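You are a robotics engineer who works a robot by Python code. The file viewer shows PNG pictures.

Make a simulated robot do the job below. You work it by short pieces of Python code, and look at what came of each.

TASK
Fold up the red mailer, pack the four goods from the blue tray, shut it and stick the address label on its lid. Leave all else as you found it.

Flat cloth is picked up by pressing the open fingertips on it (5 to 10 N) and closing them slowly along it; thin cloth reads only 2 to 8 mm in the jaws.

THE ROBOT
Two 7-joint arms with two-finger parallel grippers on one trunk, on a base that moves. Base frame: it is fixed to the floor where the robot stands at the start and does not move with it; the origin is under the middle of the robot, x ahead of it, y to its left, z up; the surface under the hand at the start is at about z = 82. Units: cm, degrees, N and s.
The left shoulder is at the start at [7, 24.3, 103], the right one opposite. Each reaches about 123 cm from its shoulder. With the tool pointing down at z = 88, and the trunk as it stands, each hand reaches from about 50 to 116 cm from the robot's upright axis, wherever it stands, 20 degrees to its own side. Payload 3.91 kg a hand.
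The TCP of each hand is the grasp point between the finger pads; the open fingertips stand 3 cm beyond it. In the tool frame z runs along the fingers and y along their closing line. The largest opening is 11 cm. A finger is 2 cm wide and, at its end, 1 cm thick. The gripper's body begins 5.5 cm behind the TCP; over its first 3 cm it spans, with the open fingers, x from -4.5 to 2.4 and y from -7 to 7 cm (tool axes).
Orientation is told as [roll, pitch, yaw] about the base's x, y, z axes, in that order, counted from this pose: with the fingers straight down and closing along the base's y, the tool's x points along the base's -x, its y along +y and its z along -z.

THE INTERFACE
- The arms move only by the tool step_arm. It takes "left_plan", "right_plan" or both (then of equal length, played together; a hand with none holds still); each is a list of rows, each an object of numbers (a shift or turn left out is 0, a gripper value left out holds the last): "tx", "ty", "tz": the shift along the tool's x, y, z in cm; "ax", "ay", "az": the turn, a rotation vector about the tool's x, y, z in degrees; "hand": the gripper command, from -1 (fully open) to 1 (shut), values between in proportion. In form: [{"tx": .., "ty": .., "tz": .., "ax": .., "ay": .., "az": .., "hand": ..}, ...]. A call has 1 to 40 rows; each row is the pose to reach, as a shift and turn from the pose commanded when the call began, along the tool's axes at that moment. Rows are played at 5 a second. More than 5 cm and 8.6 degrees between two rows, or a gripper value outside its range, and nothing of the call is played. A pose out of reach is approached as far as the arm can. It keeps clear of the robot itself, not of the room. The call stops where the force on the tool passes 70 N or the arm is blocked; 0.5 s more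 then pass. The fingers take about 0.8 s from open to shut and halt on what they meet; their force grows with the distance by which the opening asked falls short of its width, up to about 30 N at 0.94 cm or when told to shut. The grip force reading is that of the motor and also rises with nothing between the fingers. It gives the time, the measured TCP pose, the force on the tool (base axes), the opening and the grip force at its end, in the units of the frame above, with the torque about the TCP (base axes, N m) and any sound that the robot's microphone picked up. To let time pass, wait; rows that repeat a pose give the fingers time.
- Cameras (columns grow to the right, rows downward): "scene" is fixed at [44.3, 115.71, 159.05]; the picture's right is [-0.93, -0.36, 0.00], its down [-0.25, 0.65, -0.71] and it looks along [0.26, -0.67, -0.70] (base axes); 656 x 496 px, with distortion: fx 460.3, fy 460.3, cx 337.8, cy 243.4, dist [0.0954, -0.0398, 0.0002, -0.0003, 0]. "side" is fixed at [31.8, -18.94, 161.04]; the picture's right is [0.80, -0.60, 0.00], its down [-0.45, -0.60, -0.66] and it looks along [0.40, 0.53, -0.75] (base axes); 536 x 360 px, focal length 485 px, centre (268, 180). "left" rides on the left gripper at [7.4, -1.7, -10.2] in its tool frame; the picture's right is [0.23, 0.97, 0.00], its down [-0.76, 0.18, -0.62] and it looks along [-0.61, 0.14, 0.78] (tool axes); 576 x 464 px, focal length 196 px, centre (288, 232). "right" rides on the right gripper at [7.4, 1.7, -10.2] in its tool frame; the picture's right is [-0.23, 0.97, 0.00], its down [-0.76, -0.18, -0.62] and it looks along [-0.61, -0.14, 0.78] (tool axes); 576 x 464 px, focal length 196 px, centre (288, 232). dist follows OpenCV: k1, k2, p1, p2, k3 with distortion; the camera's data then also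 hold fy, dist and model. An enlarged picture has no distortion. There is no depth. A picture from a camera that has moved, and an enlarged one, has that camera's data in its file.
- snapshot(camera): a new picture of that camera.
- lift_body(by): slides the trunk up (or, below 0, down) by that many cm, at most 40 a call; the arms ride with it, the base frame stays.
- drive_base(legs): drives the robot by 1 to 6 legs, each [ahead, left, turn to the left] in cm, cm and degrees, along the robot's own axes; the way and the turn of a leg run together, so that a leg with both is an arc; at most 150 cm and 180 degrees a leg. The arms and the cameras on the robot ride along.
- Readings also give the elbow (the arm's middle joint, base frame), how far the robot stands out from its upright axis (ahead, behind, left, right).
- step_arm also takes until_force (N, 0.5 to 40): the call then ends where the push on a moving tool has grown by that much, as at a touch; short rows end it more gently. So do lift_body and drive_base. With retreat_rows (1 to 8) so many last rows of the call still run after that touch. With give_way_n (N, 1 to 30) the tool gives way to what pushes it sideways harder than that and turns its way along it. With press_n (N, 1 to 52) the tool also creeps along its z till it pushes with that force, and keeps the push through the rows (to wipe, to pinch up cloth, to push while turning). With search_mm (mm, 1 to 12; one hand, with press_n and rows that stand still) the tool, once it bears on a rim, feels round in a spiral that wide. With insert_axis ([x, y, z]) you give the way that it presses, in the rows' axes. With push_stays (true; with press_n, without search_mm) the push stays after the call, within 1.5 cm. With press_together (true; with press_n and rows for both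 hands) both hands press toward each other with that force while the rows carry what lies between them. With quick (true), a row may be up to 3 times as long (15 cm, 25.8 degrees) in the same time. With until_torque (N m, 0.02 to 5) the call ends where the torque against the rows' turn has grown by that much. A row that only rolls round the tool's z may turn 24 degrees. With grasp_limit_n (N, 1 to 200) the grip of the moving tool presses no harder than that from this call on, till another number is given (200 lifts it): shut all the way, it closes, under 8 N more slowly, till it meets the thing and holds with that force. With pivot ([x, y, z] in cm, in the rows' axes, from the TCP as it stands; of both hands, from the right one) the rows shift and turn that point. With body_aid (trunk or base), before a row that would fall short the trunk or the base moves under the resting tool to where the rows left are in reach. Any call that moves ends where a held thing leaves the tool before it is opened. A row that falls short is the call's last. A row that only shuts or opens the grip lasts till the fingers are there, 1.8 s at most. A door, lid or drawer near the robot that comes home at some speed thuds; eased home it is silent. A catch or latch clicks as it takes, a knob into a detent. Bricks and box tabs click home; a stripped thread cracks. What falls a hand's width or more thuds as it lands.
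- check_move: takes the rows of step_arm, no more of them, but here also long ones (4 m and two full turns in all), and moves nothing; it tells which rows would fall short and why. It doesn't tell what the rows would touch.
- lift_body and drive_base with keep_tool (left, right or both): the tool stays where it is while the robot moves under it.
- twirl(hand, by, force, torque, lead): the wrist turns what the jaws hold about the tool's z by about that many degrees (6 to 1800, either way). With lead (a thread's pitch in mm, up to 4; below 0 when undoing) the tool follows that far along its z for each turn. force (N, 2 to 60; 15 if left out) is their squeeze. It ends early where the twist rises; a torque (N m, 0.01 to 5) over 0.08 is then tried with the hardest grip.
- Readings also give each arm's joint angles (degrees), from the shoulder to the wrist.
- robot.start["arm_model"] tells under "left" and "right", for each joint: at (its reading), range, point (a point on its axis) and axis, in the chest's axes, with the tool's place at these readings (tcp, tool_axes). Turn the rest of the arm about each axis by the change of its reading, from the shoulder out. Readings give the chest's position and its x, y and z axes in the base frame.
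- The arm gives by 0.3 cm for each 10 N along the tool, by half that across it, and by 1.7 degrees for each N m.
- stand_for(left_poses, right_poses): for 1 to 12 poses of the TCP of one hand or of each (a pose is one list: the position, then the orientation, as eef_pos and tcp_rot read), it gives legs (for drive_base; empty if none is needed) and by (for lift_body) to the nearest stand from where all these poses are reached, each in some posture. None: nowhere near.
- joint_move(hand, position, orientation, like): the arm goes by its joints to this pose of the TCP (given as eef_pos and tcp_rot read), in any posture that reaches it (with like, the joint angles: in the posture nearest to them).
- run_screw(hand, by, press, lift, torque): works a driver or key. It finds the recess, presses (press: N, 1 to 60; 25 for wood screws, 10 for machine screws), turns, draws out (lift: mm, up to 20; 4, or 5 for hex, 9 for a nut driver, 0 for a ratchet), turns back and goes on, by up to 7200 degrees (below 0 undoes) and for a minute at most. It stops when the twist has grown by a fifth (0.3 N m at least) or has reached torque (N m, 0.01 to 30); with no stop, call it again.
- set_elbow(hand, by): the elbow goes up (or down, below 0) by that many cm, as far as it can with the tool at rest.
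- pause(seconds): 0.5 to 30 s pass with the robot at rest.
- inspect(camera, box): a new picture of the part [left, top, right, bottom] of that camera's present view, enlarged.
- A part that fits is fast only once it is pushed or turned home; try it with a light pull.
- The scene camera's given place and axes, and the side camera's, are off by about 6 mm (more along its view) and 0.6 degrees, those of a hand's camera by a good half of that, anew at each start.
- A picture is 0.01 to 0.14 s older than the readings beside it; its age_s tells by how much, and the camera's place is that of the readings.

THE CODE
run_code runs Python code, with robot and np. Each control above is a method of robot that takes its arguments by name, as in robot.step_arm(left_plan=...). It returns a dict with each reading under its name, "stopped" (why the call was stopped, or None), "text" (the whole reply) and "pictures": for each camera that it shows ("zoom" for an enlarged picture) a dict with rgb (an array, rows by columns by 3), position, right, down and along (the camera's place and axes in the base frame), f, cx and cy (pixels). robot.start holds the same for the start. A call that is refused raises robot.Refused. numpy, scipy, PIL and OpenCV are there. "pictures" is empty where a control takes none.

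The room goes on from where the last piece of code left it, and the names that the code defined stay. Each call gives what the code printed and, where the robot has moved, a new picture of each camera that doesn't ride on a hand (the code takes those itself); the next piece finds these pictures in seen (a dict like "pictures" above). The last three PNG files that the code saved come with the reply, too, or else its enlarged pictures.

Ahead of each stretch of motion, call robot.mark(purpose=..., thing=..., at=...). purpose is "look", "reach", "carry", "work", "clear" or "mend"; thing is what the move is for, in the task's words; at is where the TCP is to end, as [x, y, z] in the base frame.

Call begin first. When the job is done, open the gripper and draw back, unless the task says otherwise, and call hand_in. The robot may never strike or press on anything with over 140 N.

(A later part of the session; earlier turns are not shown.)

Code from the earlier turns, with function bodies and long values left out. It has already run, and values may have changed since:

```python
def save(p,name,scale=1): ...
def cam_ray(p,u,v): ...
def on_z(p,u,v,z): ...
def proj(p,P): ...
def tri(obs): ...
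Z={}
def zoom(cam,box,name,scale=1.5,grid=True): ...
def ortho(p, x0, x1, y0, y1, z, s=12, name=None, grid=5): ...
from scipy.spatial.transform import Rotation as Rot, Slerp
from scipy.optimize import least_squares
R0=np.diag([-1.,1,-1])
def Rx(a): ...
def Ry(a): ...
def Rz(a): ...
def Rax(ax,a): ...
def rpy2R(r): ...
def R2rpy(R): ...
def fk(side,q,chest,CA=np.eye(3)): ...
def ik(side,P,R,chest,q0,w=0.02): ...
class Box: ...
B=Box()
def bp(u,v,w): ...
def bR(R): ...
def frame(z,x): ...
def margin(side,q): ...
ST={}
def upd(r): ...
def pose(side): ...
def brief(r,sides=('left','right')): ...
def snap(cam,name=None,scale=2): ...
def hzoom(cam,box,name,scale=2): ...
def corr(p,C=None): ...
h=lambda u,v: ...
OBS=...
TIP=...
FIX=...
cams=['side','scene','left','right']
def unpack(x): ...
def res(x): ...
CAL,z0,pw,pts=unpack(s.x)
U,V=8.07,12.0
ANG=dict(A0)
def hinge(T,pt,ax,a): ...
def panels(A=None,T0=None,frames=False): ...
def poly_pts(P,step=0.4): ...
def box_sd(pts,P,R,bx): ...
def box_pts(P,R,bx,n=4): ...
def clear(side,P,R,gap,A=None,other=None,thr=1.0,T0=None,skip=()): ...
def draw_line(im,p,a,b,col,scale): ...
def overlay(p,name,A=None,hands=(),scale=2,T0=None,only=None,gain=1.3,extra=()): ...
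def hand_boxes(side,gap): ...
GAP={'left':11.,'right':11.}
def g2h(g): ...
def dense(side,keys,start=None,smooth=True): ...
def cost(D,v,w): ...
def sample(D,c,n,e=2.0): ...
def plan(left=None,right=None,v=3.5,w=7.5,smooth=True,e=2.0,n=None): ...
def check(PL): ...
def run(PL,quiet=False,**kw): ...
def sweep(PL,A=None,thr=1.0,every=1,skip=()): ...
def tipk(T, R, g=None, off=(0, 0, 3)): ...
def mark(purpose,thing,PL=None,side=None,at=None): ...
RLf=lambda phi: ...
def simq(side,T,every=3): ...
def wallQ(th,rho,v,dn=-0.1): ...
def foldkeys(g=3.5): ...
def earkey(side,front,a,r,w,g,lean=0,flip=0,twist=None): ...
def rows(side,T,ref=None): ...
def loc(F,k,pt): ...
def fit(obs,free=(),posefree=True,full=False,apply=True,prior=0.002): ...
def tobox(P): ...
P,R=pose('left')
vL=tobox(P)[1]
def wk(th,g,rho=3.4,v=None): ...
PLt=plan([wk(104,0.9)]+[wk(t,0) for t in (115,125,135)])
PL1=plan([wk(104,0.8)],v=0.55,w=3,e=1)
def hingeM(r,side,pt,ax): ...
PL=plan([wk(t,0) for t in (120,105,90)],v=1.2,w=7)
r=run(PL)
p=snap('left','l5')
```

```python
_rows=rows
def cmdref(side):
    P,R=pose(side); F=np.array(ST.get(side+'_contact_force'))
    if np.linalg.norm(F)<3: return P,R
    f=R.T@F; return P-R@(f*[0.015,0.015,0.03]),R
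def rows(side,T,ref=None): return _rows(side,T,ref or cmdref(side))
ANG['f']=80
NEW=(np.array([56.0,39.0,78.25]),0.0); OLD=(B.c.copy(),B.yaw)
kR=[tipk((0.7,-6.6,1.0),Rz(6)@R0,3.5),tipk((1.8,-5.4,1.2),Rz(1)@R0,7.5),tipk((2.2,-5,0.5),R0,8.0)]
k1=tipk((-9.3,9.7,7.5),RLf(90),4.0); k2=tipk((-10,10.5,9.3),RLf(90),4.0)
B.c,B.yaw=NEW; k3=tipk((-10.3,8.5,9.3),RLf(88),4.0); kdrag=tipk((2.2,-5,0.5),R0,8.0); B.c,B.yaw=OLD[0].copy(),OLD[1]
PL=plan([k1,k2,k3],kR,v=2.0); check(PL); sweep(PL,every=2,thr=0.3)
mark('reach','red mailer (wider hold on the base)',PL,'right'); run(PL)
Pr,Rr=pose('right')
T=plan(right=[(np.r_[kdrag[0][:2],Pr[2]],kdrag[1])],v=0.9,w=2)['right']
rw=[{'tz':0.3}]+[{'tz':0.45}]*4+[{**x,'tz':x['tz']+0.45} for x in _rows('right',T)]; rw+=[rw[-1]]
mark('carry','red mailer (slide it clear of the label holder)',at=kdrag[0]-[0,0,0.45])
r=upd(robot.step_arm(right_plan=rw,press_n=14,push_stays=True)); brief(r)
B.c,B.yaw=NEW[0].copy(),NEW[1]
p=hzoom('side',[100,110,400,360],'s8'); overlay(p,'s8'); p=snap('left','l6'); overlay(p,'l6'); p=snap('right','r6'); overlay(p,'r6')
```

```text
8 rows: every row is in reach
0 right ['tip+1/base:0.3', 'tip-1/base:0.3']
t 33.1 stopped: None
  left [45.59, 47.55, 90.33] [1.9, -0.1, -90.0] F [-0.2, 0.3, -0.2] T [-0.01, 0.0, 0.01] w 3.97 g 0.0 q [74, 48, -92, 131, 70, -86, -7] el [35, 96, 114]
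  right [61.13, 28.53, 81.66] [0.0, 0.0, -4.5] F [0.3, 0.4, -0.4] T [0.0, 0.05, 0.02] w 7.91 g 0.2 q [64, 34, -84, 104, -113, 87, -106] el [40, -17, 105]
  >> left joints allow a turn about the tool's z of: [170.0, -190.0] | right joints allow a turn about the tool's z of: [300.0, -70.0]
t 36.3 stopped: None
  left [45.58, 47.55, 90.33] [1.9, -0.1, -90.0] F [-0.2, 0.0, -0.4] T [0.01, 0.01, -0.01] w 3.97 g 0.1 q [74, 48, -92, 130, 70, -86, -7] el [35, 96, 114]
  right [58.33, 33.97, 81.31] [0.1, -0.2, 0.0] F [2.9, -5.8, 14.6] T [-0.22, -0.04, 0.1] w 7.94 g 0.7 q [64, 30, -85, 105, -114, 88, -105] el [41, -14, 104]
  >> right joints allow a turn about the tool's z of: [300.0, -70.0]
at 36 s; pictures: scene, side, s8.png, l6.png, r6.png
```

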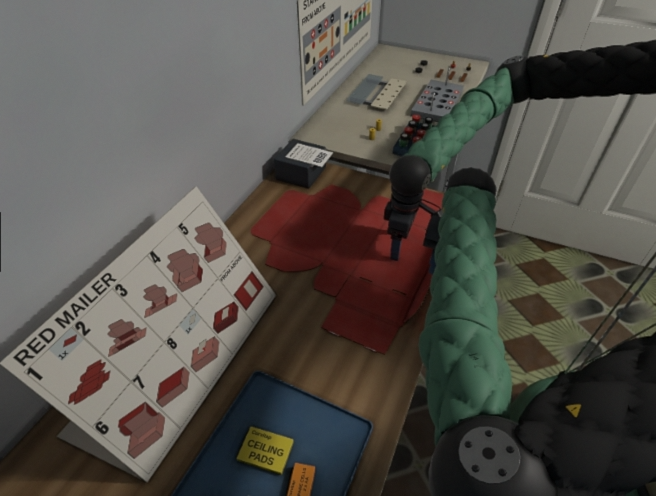

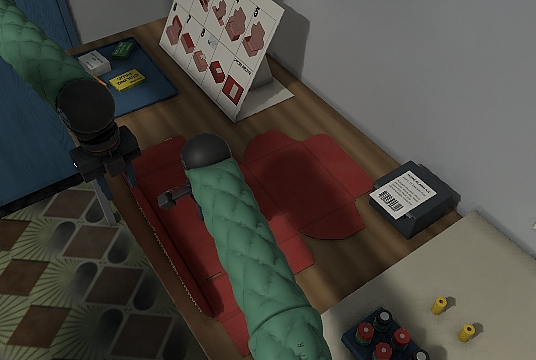

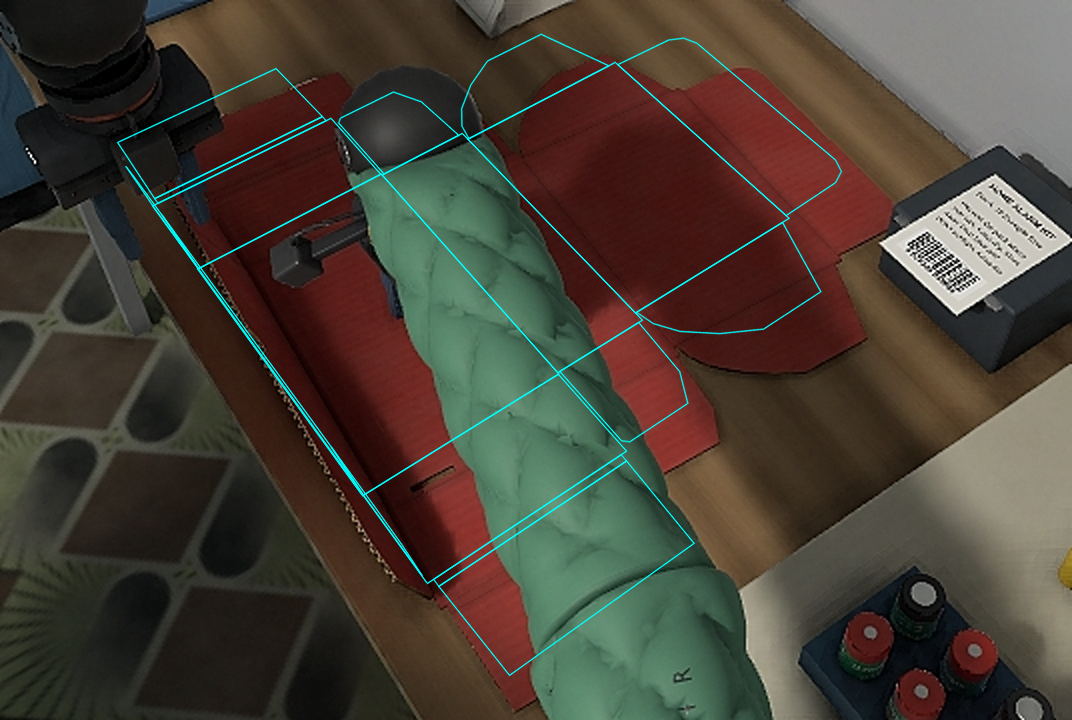

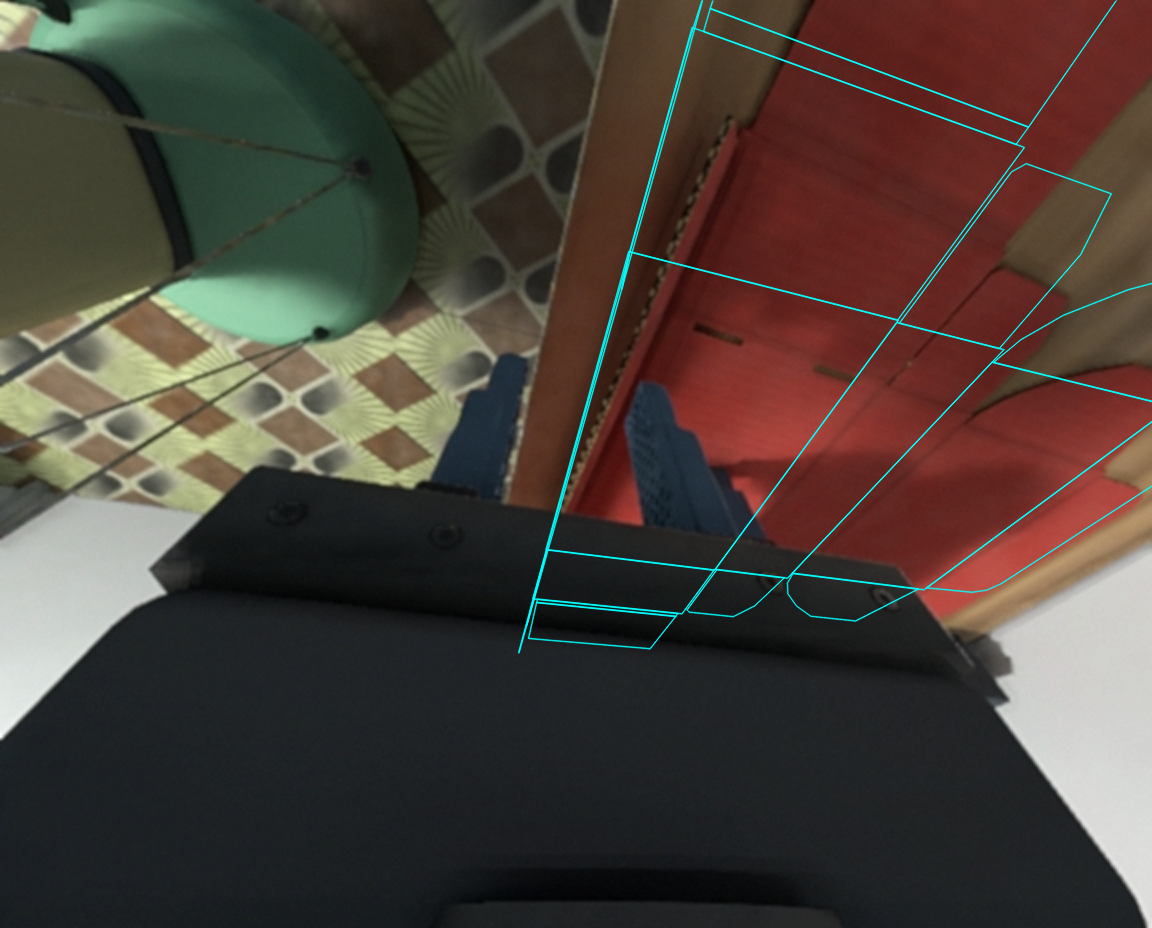

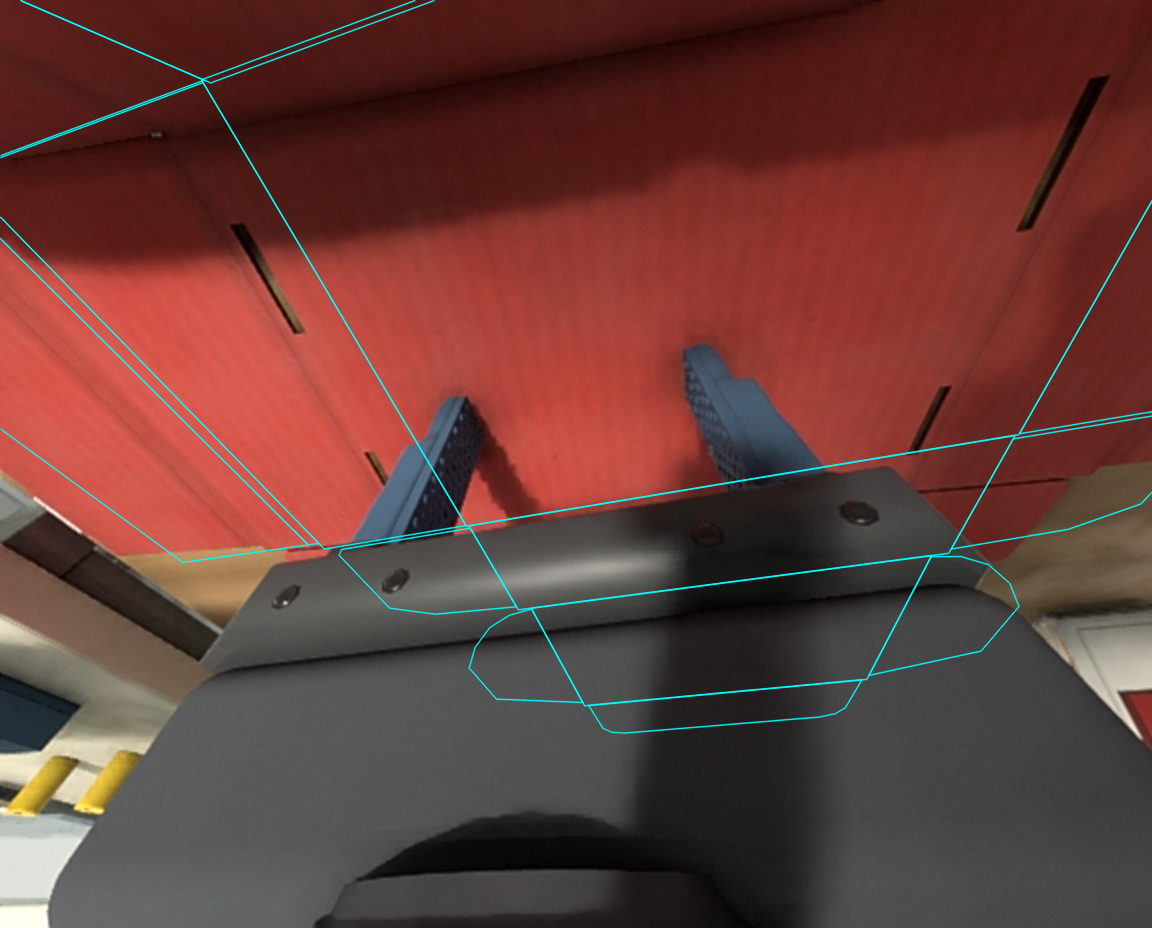

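```python
fit([('r6',157,134,'base',(-8.07,-11.87)),('r6',918,491,'base',(8.07,11.87)),('s8',866,340,'dR',(28,-17.8)),('s8',678,350,'lid',(15.76,-11.05)),('s8',513,708,'s2R',(-7.28,-27.88)),('s8',345,73,'s2L',(7.28,27.88)),('l6',888,384,'base',(8.07,11.87)),('l6',972,415,'lid',(15.76,11.05)),
 ('s8',300,420,'f',(-15.47,-11.87),(-15.47,11.87)),('s8',235,313,'f',(-15.47,-11.87),(-15.47,11.87)),('l6',620,362,'f',(-15.47,-11.87),(-15.47,11.87))],['f'])
print('R at',tobox(pose('right')[0]).round(2),'L at',tobox(pose('left')[0]).round(2))
overlay(Z['s8'],'ov1'); overlay(Z['l6'],'ov2')
```

```text
pose [57.51 36.33 78.25] -4.94  {'f': np.float64(67.4)} res mm [ 0.4 -2.2 -7.3  1.2  0.6 -2.9 -2.3 -3.9  1.8  0.5 -8.5 -1.5  2.3 -0.8
 -3.5  7.6  1.3 -0.7 -0.4]
R at [ 1.02 -2.28  3.06] L at [-12.85  10.15  12.08]
at 36 s; pictures: ov1.png, ov2.png
```

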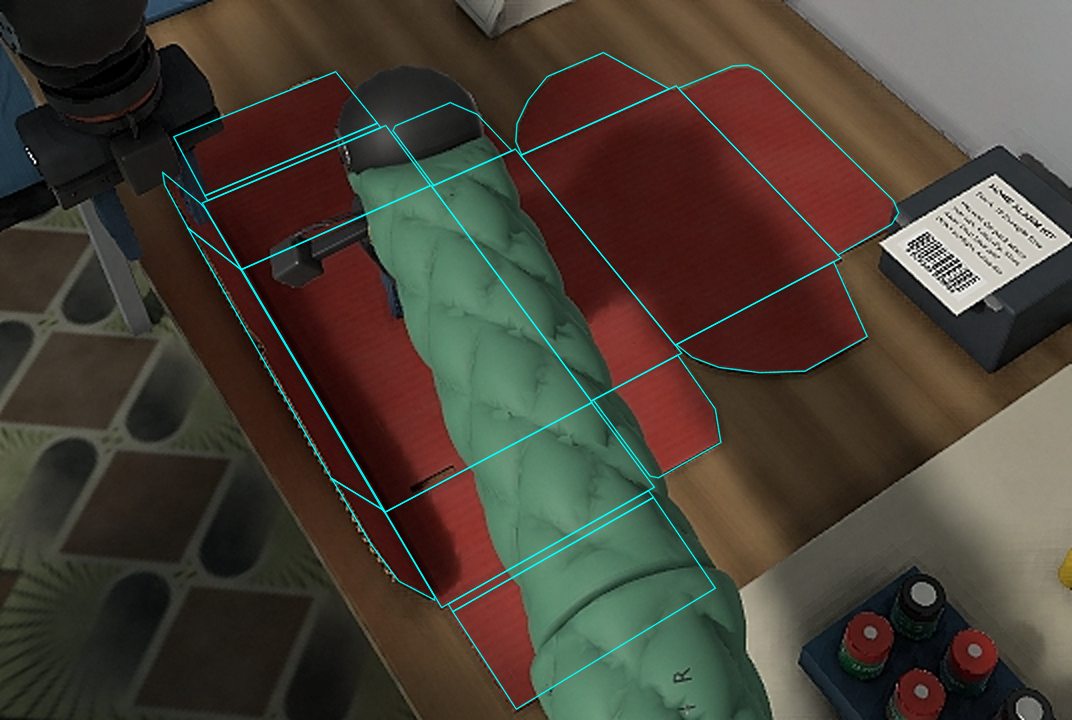

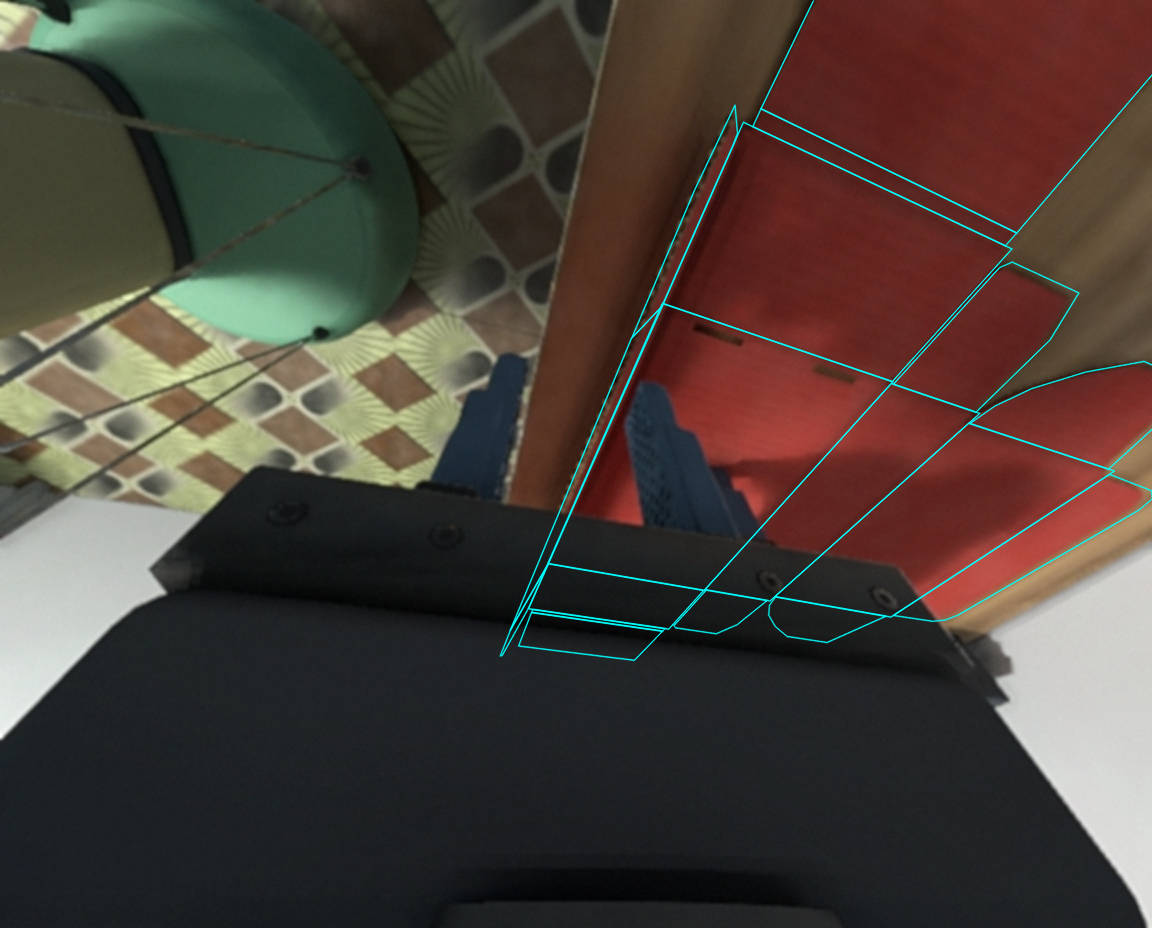

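```python
MP={'FL':(-8.07,11.87),'BL':(8.07,11.87),'FR':(-8.07,-11.87),'BR':(8.07,-11.87),'iLF':(-7.28,27.88),'iLB':(7.28,27.88),'iRF':(-7.28,-27.88),'iRB':(7.28,-27.88),'oRF':(-8.02,-19.85),'oRB':(8.02,-19.85),'oLB':(8.02,19.85),'oLF':(-8.02,19.85),
'lidL':(15.76,11.05),'lidR':(15.76,-11.05),'slRF':(-4.18,-11.42),'slRB':(4.18,-11.42),'slLB':(4.18,11.42),'slLF':(-4.18,11.42),'dustR':(28,-17.8),'dustL':(28,17.8),'eFL':(-15.47,11.87),'eFR':(-15.47,-11.87),'tuckL':(31,11.05),'tuckR':(31,-11.05)}
EO=[(0,n,*o) for n in OBS for o in OBS[n]]
EO+=[(0,'FR','r4',325,126),(0,'slRF','r4',406,267),(0,'slLB','r4',1072,353),(0,'BL','r4',1033,440),(0,'oRF','r4',96,204)]
EO+=[(1,'BL','c7',860,540),(1,'lidL','c7',710,472),(1,'iLB','c7',705,820),(1,'dustL','c7',395,483),(1,'lidR','c7',915,183),(1,'lidR','s6',681,340),(1,'dustR','s6',879,328),(1,'dustL','s6',595,34),(1,'iLF','s6',149,124),(1,'BL','l4',935,459),(1,'BL','r5',995,494),(1,'slLB','r5',1040,423),(1,'slLB','c7',948,561)]
EO+=[(2,'FR','r6',157,134),(2,'BL','r6',918,491),(2,'slRF','r6',267,279),(2,'slLF','r6',1064,153),(2,'slLB','r6',931,419),(2,'slLF','l6',719,335),(2,'slLB','l6',834,374),(2,'BL','l6',888,384),(2,'lidL','l6',972,415),(2,'dustR','s8',866,340),(2,'lidR','s8',678,350),(2,'iRF','s8',513,708),(2,'slRF','s8',432,478)]
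def res2(x):
    C={c:x[6*i:6*i+6] for i,c in enumerate(cams)}; z0,pw,sc=x[24:27]; E=x[27:].reshape(-1,3); out=[]
    for c in cams:
        s=(0.6,0.6) if c in('side','scene') else (0.35,0.35); out+=list(C[c][:3]/s[0])+list(C[c][3:]/s[1])
    out+=[(pw-1)/0.1,(z0-78.28)/0.1]
    cc={k:corr(Z[k],C) for k in {o[2] for o in EO}|{'s5'}}
    for e,n,k,u,v in EO:
        X=np.array([E[e,0],E[e,1],z0])+Rz(E[e,2])@np.r_[np.array(MP[n])*sc,0]; q=cc[k]
        out+=list((proj(q,X)[0]-h(u,v))/max(1.0,0.06*q['f']/np.linalg.norm(X-q['position'])))
    for k,t,u,v in TIP:
        P,R=Z[k]['tcp']; t=np.array(t,float); t[0]*=pw; out+=list((proj(cc[k],P+R@t)[0]-h(u,v))/2.5)
    for k,(P,R),t,u,v in FIX:
        t=np.array(t,float); t[0]*=pw; out+=list((proj(cc[k],P+R@t)[0]-h(u,v))/2.5)
    return np.array(out)
x0=np.r_[np.concatenate([CAL[c] for c in cams]),78.2,.95,1,58.15,33.75,1.76,59.34,33.68,-4.43,57.5,36.3,-4.9]
s=least_squares(res2,x0,loss='soft_l1'); print({c:s.x[6*i:6*i+6].round(2).tolist() for i,c in enumerate(cams)},s.x[24:].round(3),np.sqrt(np.mean(s.fun[26:]**2)))
for o,f in zip(EO,s.fun[26:26+2*len(EO)].reshape(-1,2)):
    if np.abs(f).max()>1.8: print(o,f.round(1))
print(s.fun[-24:].round(1))
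```

```text
{'side': [-0.2, 0.09, 0.43, -0.14, 0.14, 0.01], 'scene': [0.14, -0.1, -0.76, 0.14, 0.34, -0.28], 'left': [0.06, 0.37, 0.65, -0.01, -0.5, 0.1], 'right': [-0.2, 0.35, 0.34, 0.24, 0.11, -0.09]} [78.239  0.942  0.996 58.038 33.785  1.704 59.287 33.758 -4.661 57.378
 36.362 -5.116] 1.0586111882128553
(0, 'oLB', 's1', 569, 228) [-2.3 -0.8]
(0, 'tuckL', 'l2', 350, 886) [-0.5  3. ]
(0, 'slRF', 'r4', 406, 267) [0.8 2.4]
(0, 'slLB', 'r4', 1072, 353) [-2.1  2. ]
(0, 'oRF', 'r4', 96, 204) [-3.6  0.7]
(1, 'BL', 'r5', 995, 494) [2.1 0.2]
(2, 'FR', 'r6', 157, 134) [ 0.5 -6.4]
(2, 'BL', 'r6', 918, 491) [-5.8 -0.5]
(2, 'lidL', 'l6', 972, 415) [-2.5  4. ]
(2, 'lidR', 's8', 678, 350) [-1.8 -1.7]
[ 0.8  0.1  0.8  0.5 -0.4 -0.2 -0.4  0.  -0.2  0.3 -0.5 -0.7 -0.1 -0.3
  0.1  0.3 -0.5  0.1 -0.1 -0.4  0.1  0.1  0.2 -0.3]
at 36 s; pictures: none, as the robot has not moved
```

```python
CAL={c:s.x[6*i:6*i+6] for i,c in enumerate(cams)}
B.c=np.array([57.38,36.36,78.25]); B.yaw=-5.1; ANG['f']=68
def _rows(side,T,ref=None):
    P0_,R0_=ref or pose(side); out=[]; last=GAP[side]; prev=np.zeros(3); G=[t[2] for t in T]
    for i,(P,R,g) in enumerate(T):
        t=R0_.T@(P-P0_); a=np.degrees(Rot.from_matrix(R0_.T@R).as_rotvec()); n=np.linalg.norm(a)
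        if n>1:
            b=a*(n-360)/n
            if np.linalg.norm(b-prev)<np.linalg.norm(a-prev): a=b
        prev=a
        r=dict(zip(('tx','ty','tz','ax','ay','az'),[round(float(x),3) for x in np.r_[t,a]]))
        if abs(g-G[-1])<0.35 and all(abs(x-G[-1])<0.35 for x in G[i:]): g=G[-1]
        if abs(g-last)>=0.33 or (g==0 and last!=0): r['hand']=round(g2h(g),4); last=g
        out.append(r)
    return out
g=4.0; o=(0,-g/2,3); Rv=Rx(-6)@RLf(90)
K=[tipk((-12.4,9.8,7.2),Rv,g,off=o),tipk((-11.4,9.8,5.9),Rv,g,off=o)]+[tipk(wallQ(th,6.3,9.8,-0.22),Rv,g,off=o) for th in (90,110,130,150,165)]
PL=plan(K,v=1.5); check(PL); sweep({'left':PL['left'][-4:]},A={'f':165},thr=0.6)
print(clear('right',*pose('right'),8,A={'f':176},thr=0.8))
mark('work','red mailer (crease the front wall flat)',at=tipk(wallQ(176,6.3,9.8,-0.22),Rv,g,off=o)[0])
r=run(PL)
PL=plan([tipk(wallQ(176,6.3,9.8,-0.22),Rv,g,off=o)],v=0.45,e=0.5); PL['left']+=[PL['left'][-1]]*2
r=run(PL,until_force=8)
ANG['f']=176
p=snap('left','l7'); overlay(p,'l7'); p=snap('right','r7'); overlay(p,'r7')
```

```text
13 rows: every row is in reach
3 left ['tip-1/f:0.3']
['tip+1/base:0.1', 'tip-1/base:0.0', 'tip+1/f:0.4', 'tip+1/table:0.4', 'tip-1/table:0.4']
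t 39.4 stopped: None
  left [58.08, 46.56, 84.24] [-1.4, -5.4, -95.0] F [-7.3, 3.6, 27.3] T [0.34, 0.8, 0.01] w 4.13 g 3.4 q [72, 43, -91, 111, 76, -78, -27] el [37, 93, 112]
  right [58.3, 34.02, 81.31] [0.1, -0.3, 0.0] F [2.2, -5.6, 18.3] T [-0.31, -0.01, 0.04] w 7.94 g 0.6 q [64, 30, -85, 105, -114, 88, -105] el [41, -13, 104]
  >> left joints allow a turn about the tool's z of: [140.0, -150.0]
  off left [-0.16  0.12  1.24] 1.5
t 40.9 stopped: stopped in row 4 (left hand): the force on the tool changed by as much as was asked; the commanded pose now lies on the row's line, as far along as the tool got
  left [58.35, 46.47, 83.81] [0.1, -6.0, -95.3] F [-1.2, 0.6, 5.8] T [0.09, 0.13, 0.0] w 4.01 g 1.0 q [71, 44, -91, 111, 74, -77, -26] el [37, 93, 111]
  right [58.31, 34.02, 81.31] [0.1, -0.2, 0.0] F [0.3, -3.3, 16.1] T [-0.28, 0.02, 0.03] w 7.94 g 0.3 q [64, 30, -85, 105, -114, 88, -105] el [41, -13, 104]
  >> left joints allow a turn about the tool's z of: [140.0, -150.0] | stopped in row 4 (left hand): the force on the tool changed by as much as was asked; the commanded pose now lies on the row's line, as far along as the tool got
  off left [-0.13  0.05  2.  ] 0.2
at 41 s; pictures: scene, side, l7.png, r7.png
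```

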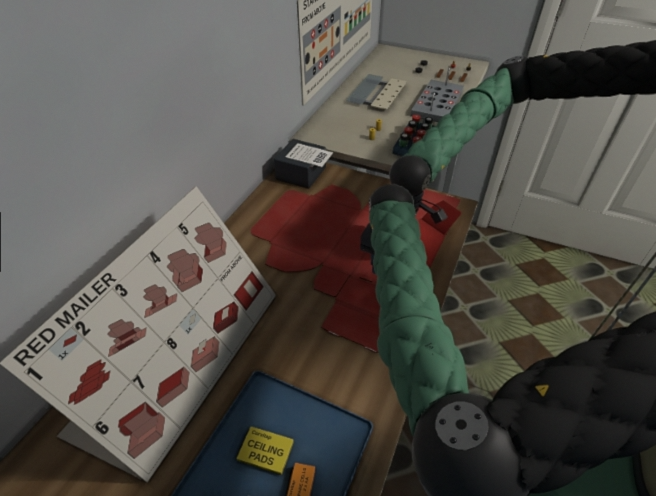

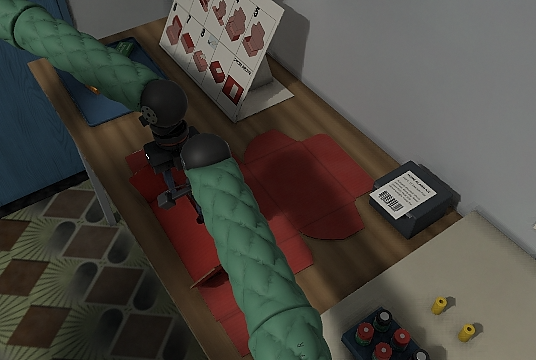

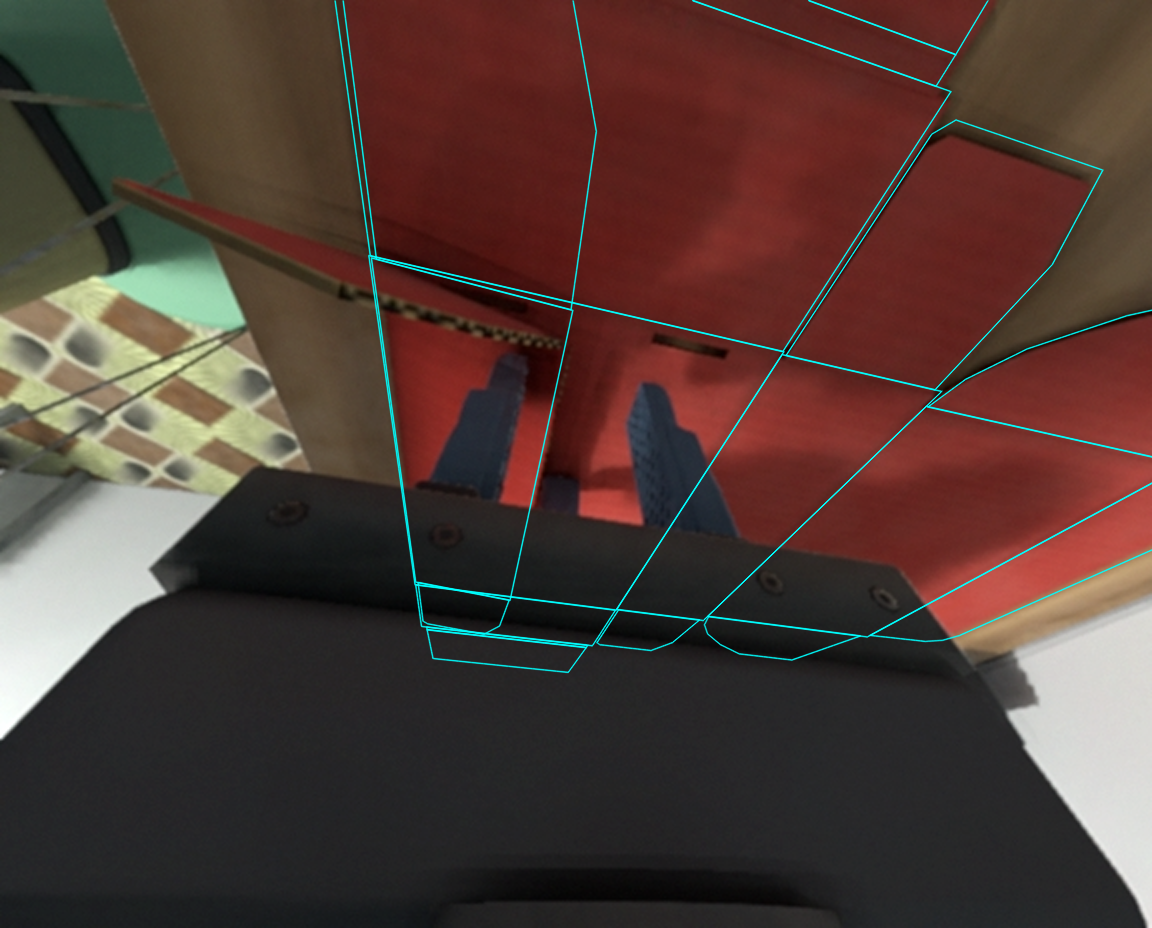

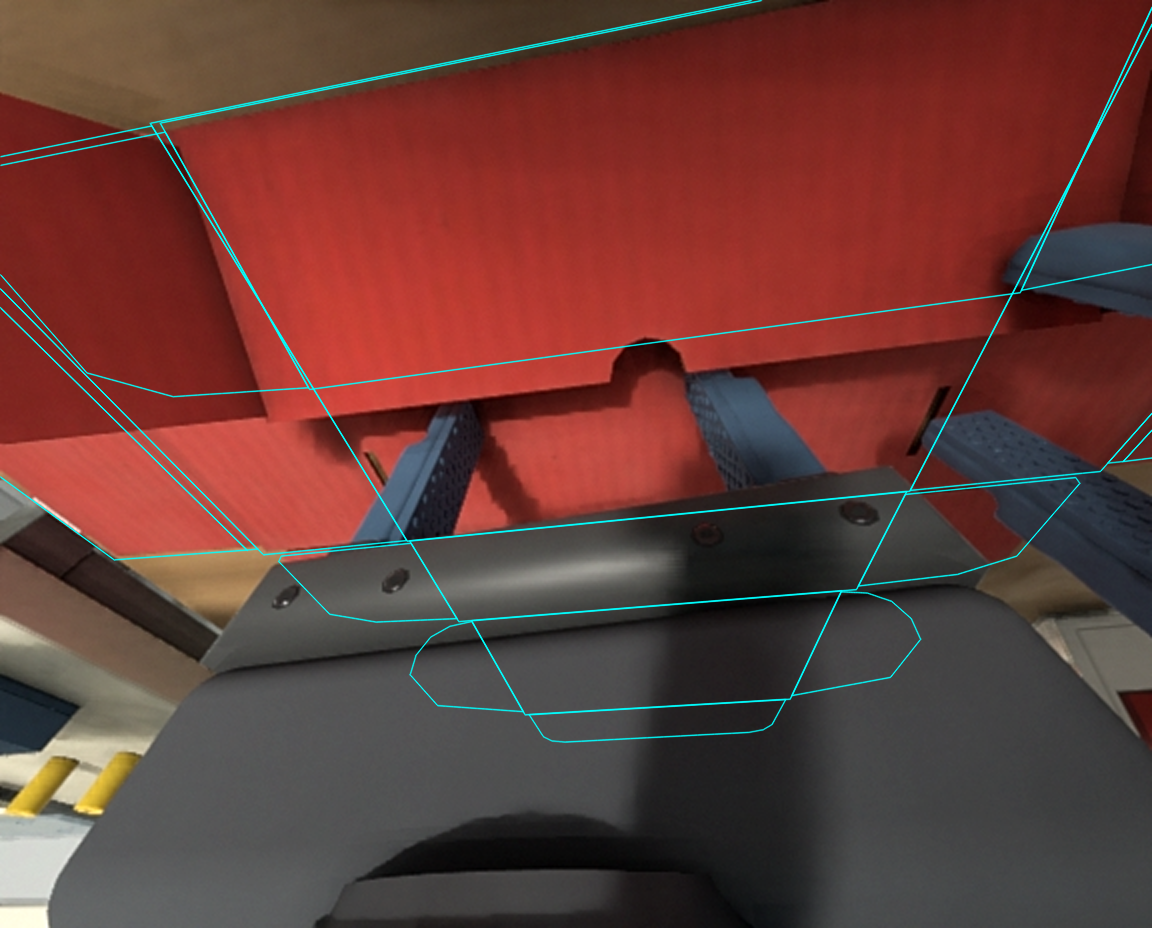

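```python
hzoom('side',[120,130,300,350],'s9'); hzoom('scene',[380,170,490,300],'c9')
fit([('r7',268,421,'f',(-15.47,-11.87)),('r7',1101,320,'f',(-15.47,11.87)),('l7',560,345,'f',(-15.47,11.87)),('l7',340,292,'eFL',(-15.05,17)),('l7',115,187,'eFL',(-13.8,19.4)),('r7',0,443,'eFR',(-15.4,-11.87),(-15.05,-17)),('r7',0,95,'eFR',(-8.25,-11.87),(-8.25,-19))],['f','eFL','eFR'],posefree=False)
overlay(Z['r7'],'ov1')
```

```text
pose [57.38 36.36 78.25] -5.1  {'f': np.float64(157.4), 'eFL': np.float64(-59.2), 'eFR': np.float64(-53.8)} res mm [ -3.5  -4.7   4.9 -10.9  -1.9  -3.1  28.6  -2.3  40.1   3.3  -2.6  -0.1]
at 41 s; pictures: s9.png, c9.png, ov1.png
```

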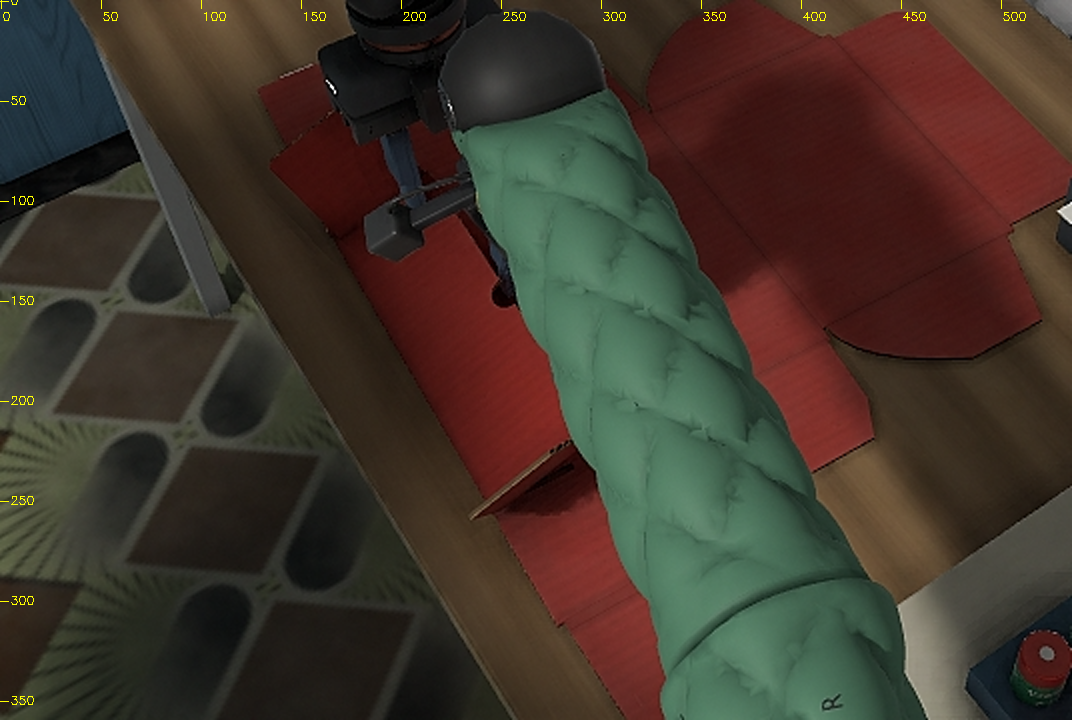

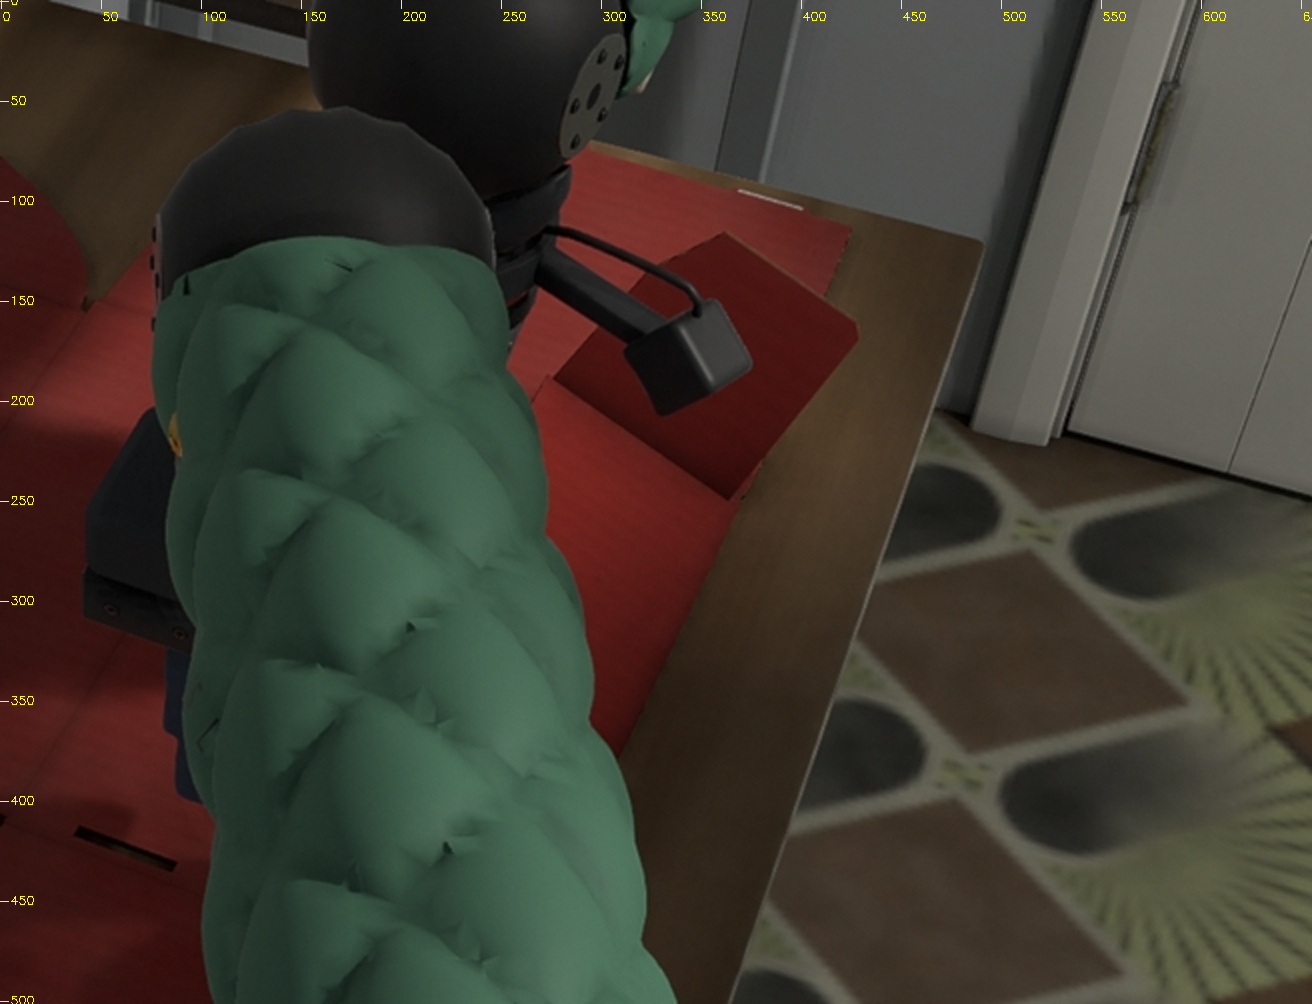

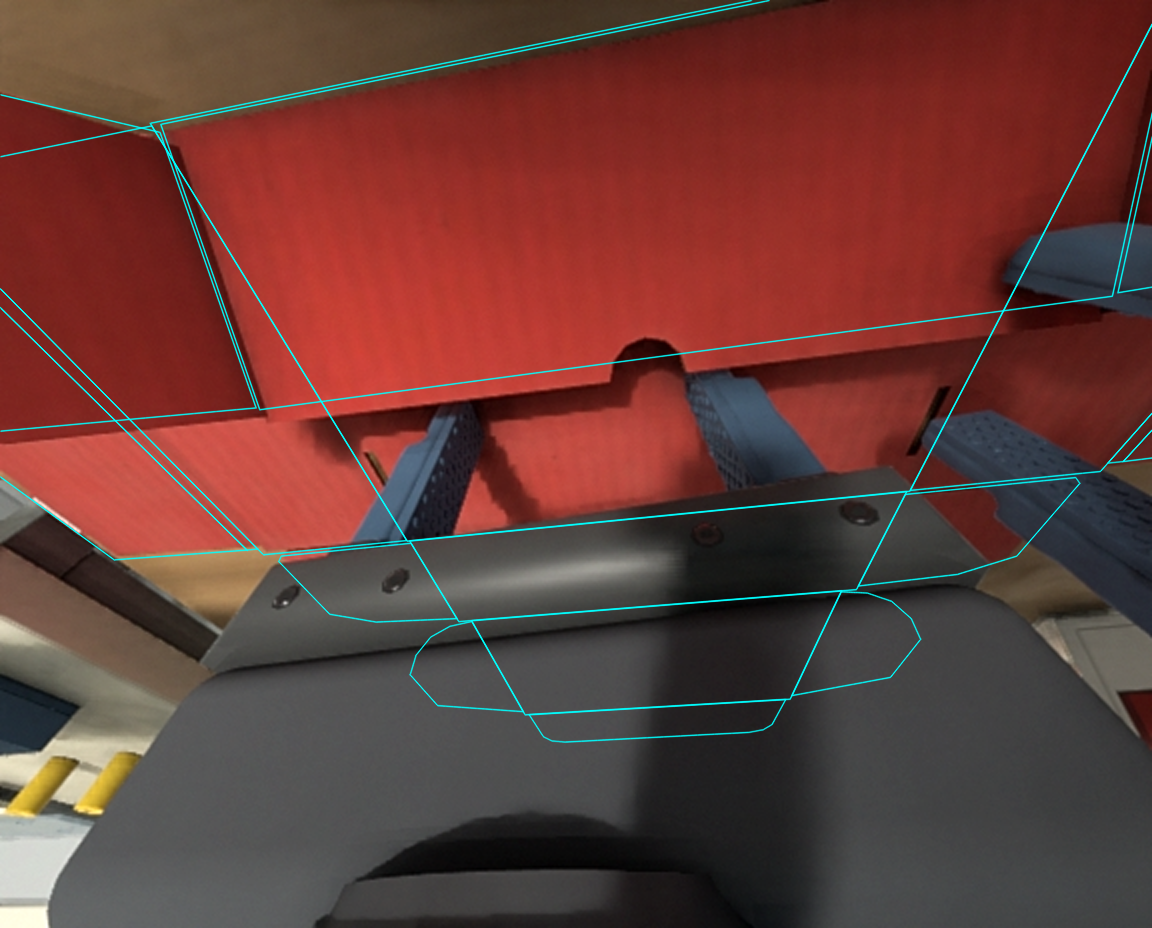

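```python
P,R=pose('left')
PL={'left':[(P+[0.04*i,0,-0.17-0.2*i],R,4.0) for i in (1,2,3,4,5,5.5,5.5)]}
mark('work','red mailer (crease the front wall flat)',PL)
r=run(PL,until_force=5)
p=snap('left','l7'); p=snap('right','r7')
```

```text
t 42.1 stopped: stopped in row 3 (left hand): the force on the tool changed by as much as was asked; the commanded pose now lies on the row's line, as far along as the tool got
  left [58.33, 46.49, 83.85] [0.6, -6.1, -95.4] F [-1.1, 0.9, 5.2] T [0.03, 0.16, 0.01] w 4.02 g 1.4 q [71, 44, -91, 112, 74, -76, -26] el [36, 94, 111]
  right [58.31, 34.02, 81.31] [0.1, -0.2, 0.0] F [1.0, -3.2, 15.1] T [-0.28, 0.02, -0.04] w 7.94 g 1.0 q [64, 30, -85, 105, -114, 88, -105] el [41, -13, 104]
  >> left joints allow a turn about the tool's z of: [140.0, -160.0] | stopped in row 3 (left hand): the force on the tool changed by as much as was asked; the commanded pose now lies on the row's line, as far along as the tool got
  off left [-0.24  0.02  1.31] 0.5
at 42 s; pictures: scene, side, l7.png, r7.png
```

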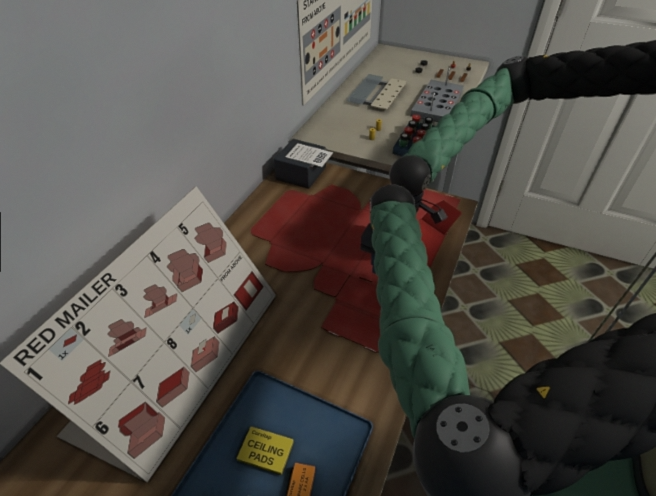

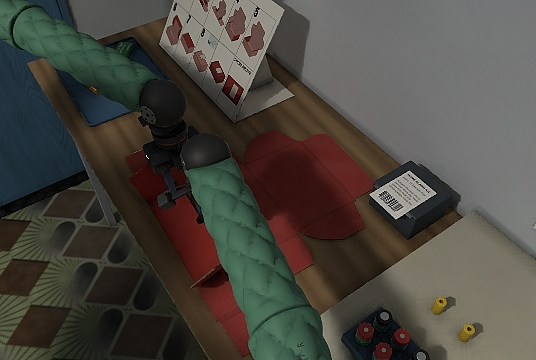

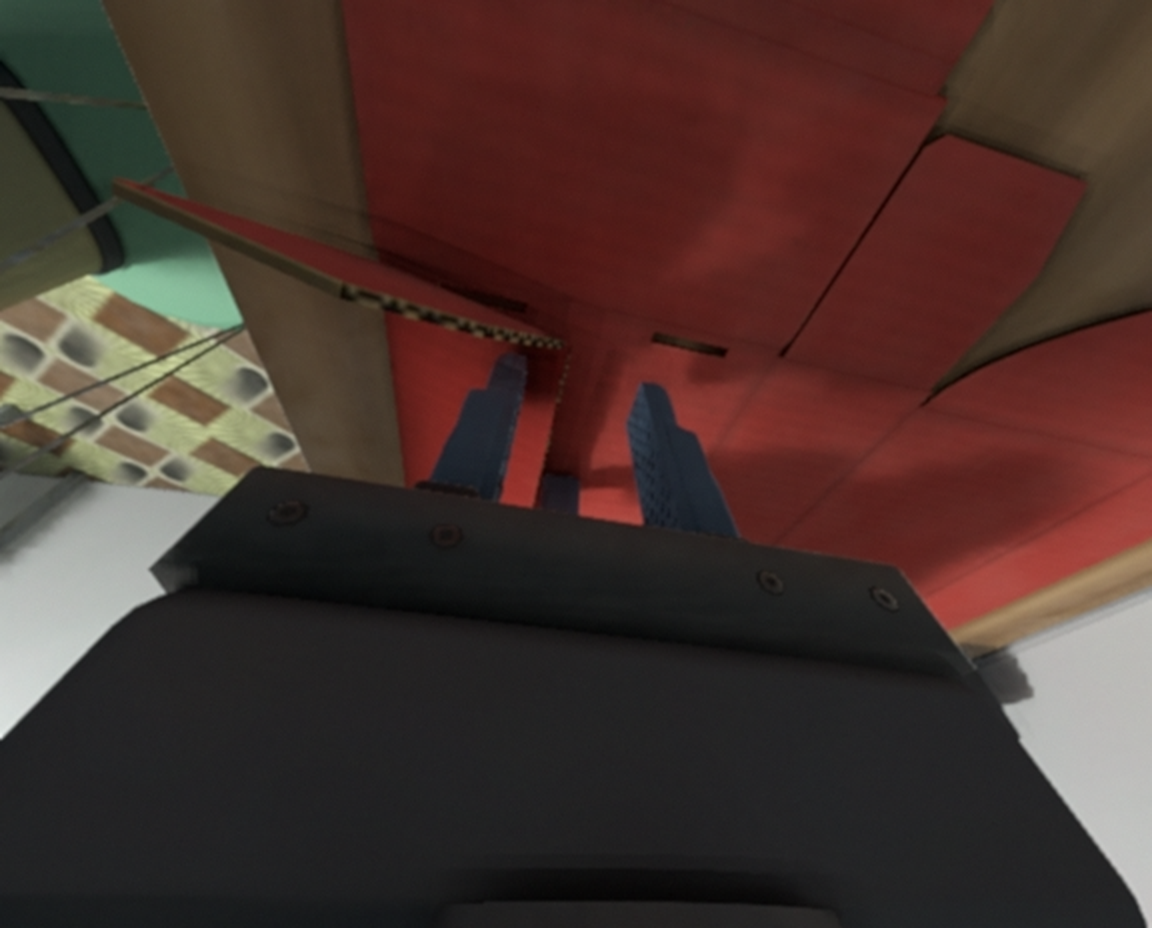

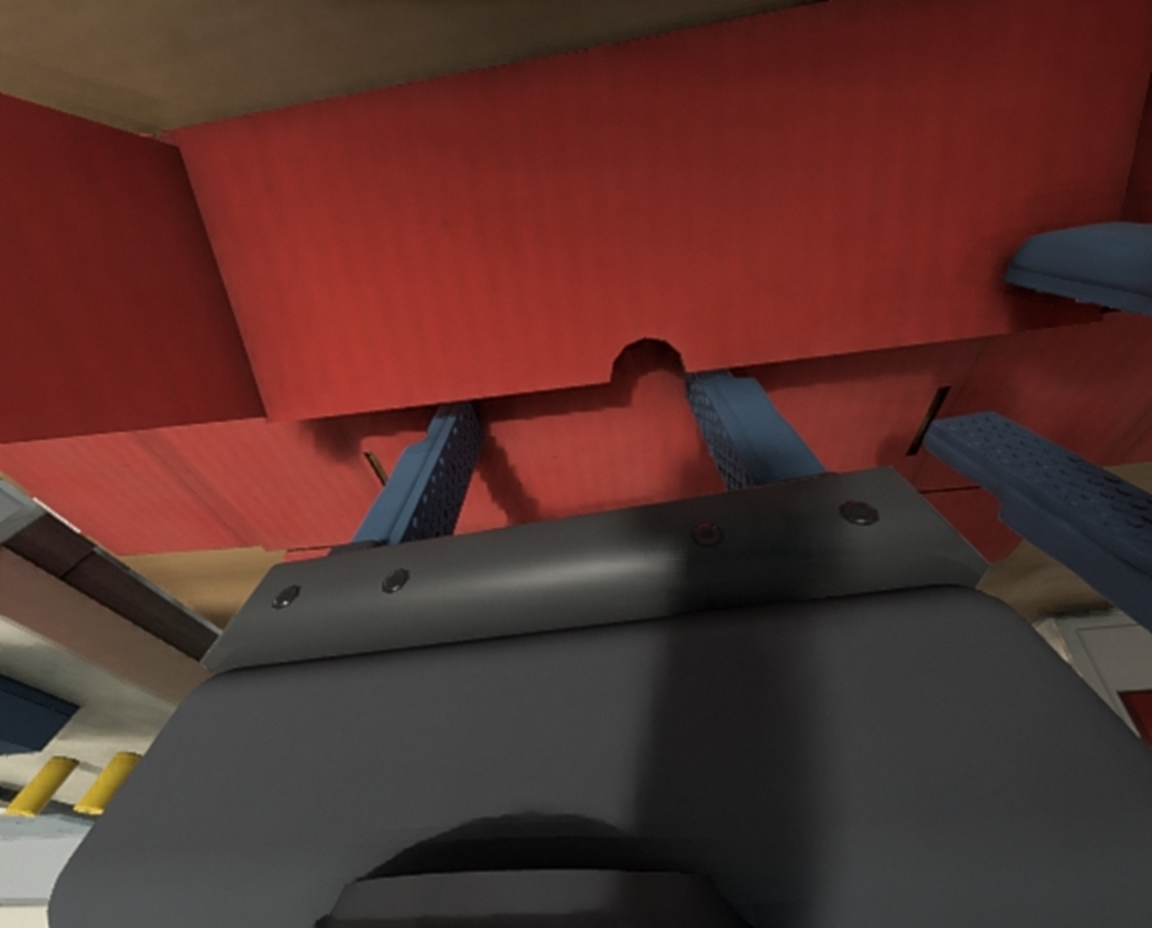

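```python
g=4.0; o=(0,-g/2,3)
K=[tipk(wallQ(th,6.3,9.6,-0.22),Rv,g,off=o) for th in (145,125,105,88)]+[tipk((-10.3,9.6,7.2),Rv,g,off=o),tipk((-12.0,11.5,9.6),Rv,g,off=o)]
PL=plan(K,v=1.7); mark('clear','red mailer (let the front wall rise)',PL); run(PL)
ANG.update(f=80,eFL=-30,eFR=-25)
p=snap('left','l8'); overlay(p,'l8'); p=hzoom('side',[120,130,300,350],'s10'); overlay(p,'s10')
```

```text
t 44.4 stopped: None
  left [48.24, 49.23, 90.58] [0.2, -6.4, -94.9] F [-0.1, -0.8, -0.6] T [0.02, 0.0, 0.01] w 4.02 g 0.1 q [73, 52, -89, 127, 75, -80, -19] el [32, 99, 114]
  right [58.18, 33.98, 81.23] [0.1, -0.2, 0.0] F [0.1, -4.5, 14.6] T [-0.26, 0.02, 0.0] w 7.94 g 0.6 q [64, 30, -85, 105, -114, 88, -105] el [41, -13, 104]
  >> left joints allow a turn about the tool's z of: [150.0, -190.0]
  off left [-0.23  0.21 -0.25] 0.5
at 44 s; pictures: scene, side, l8.png, s10.png
```

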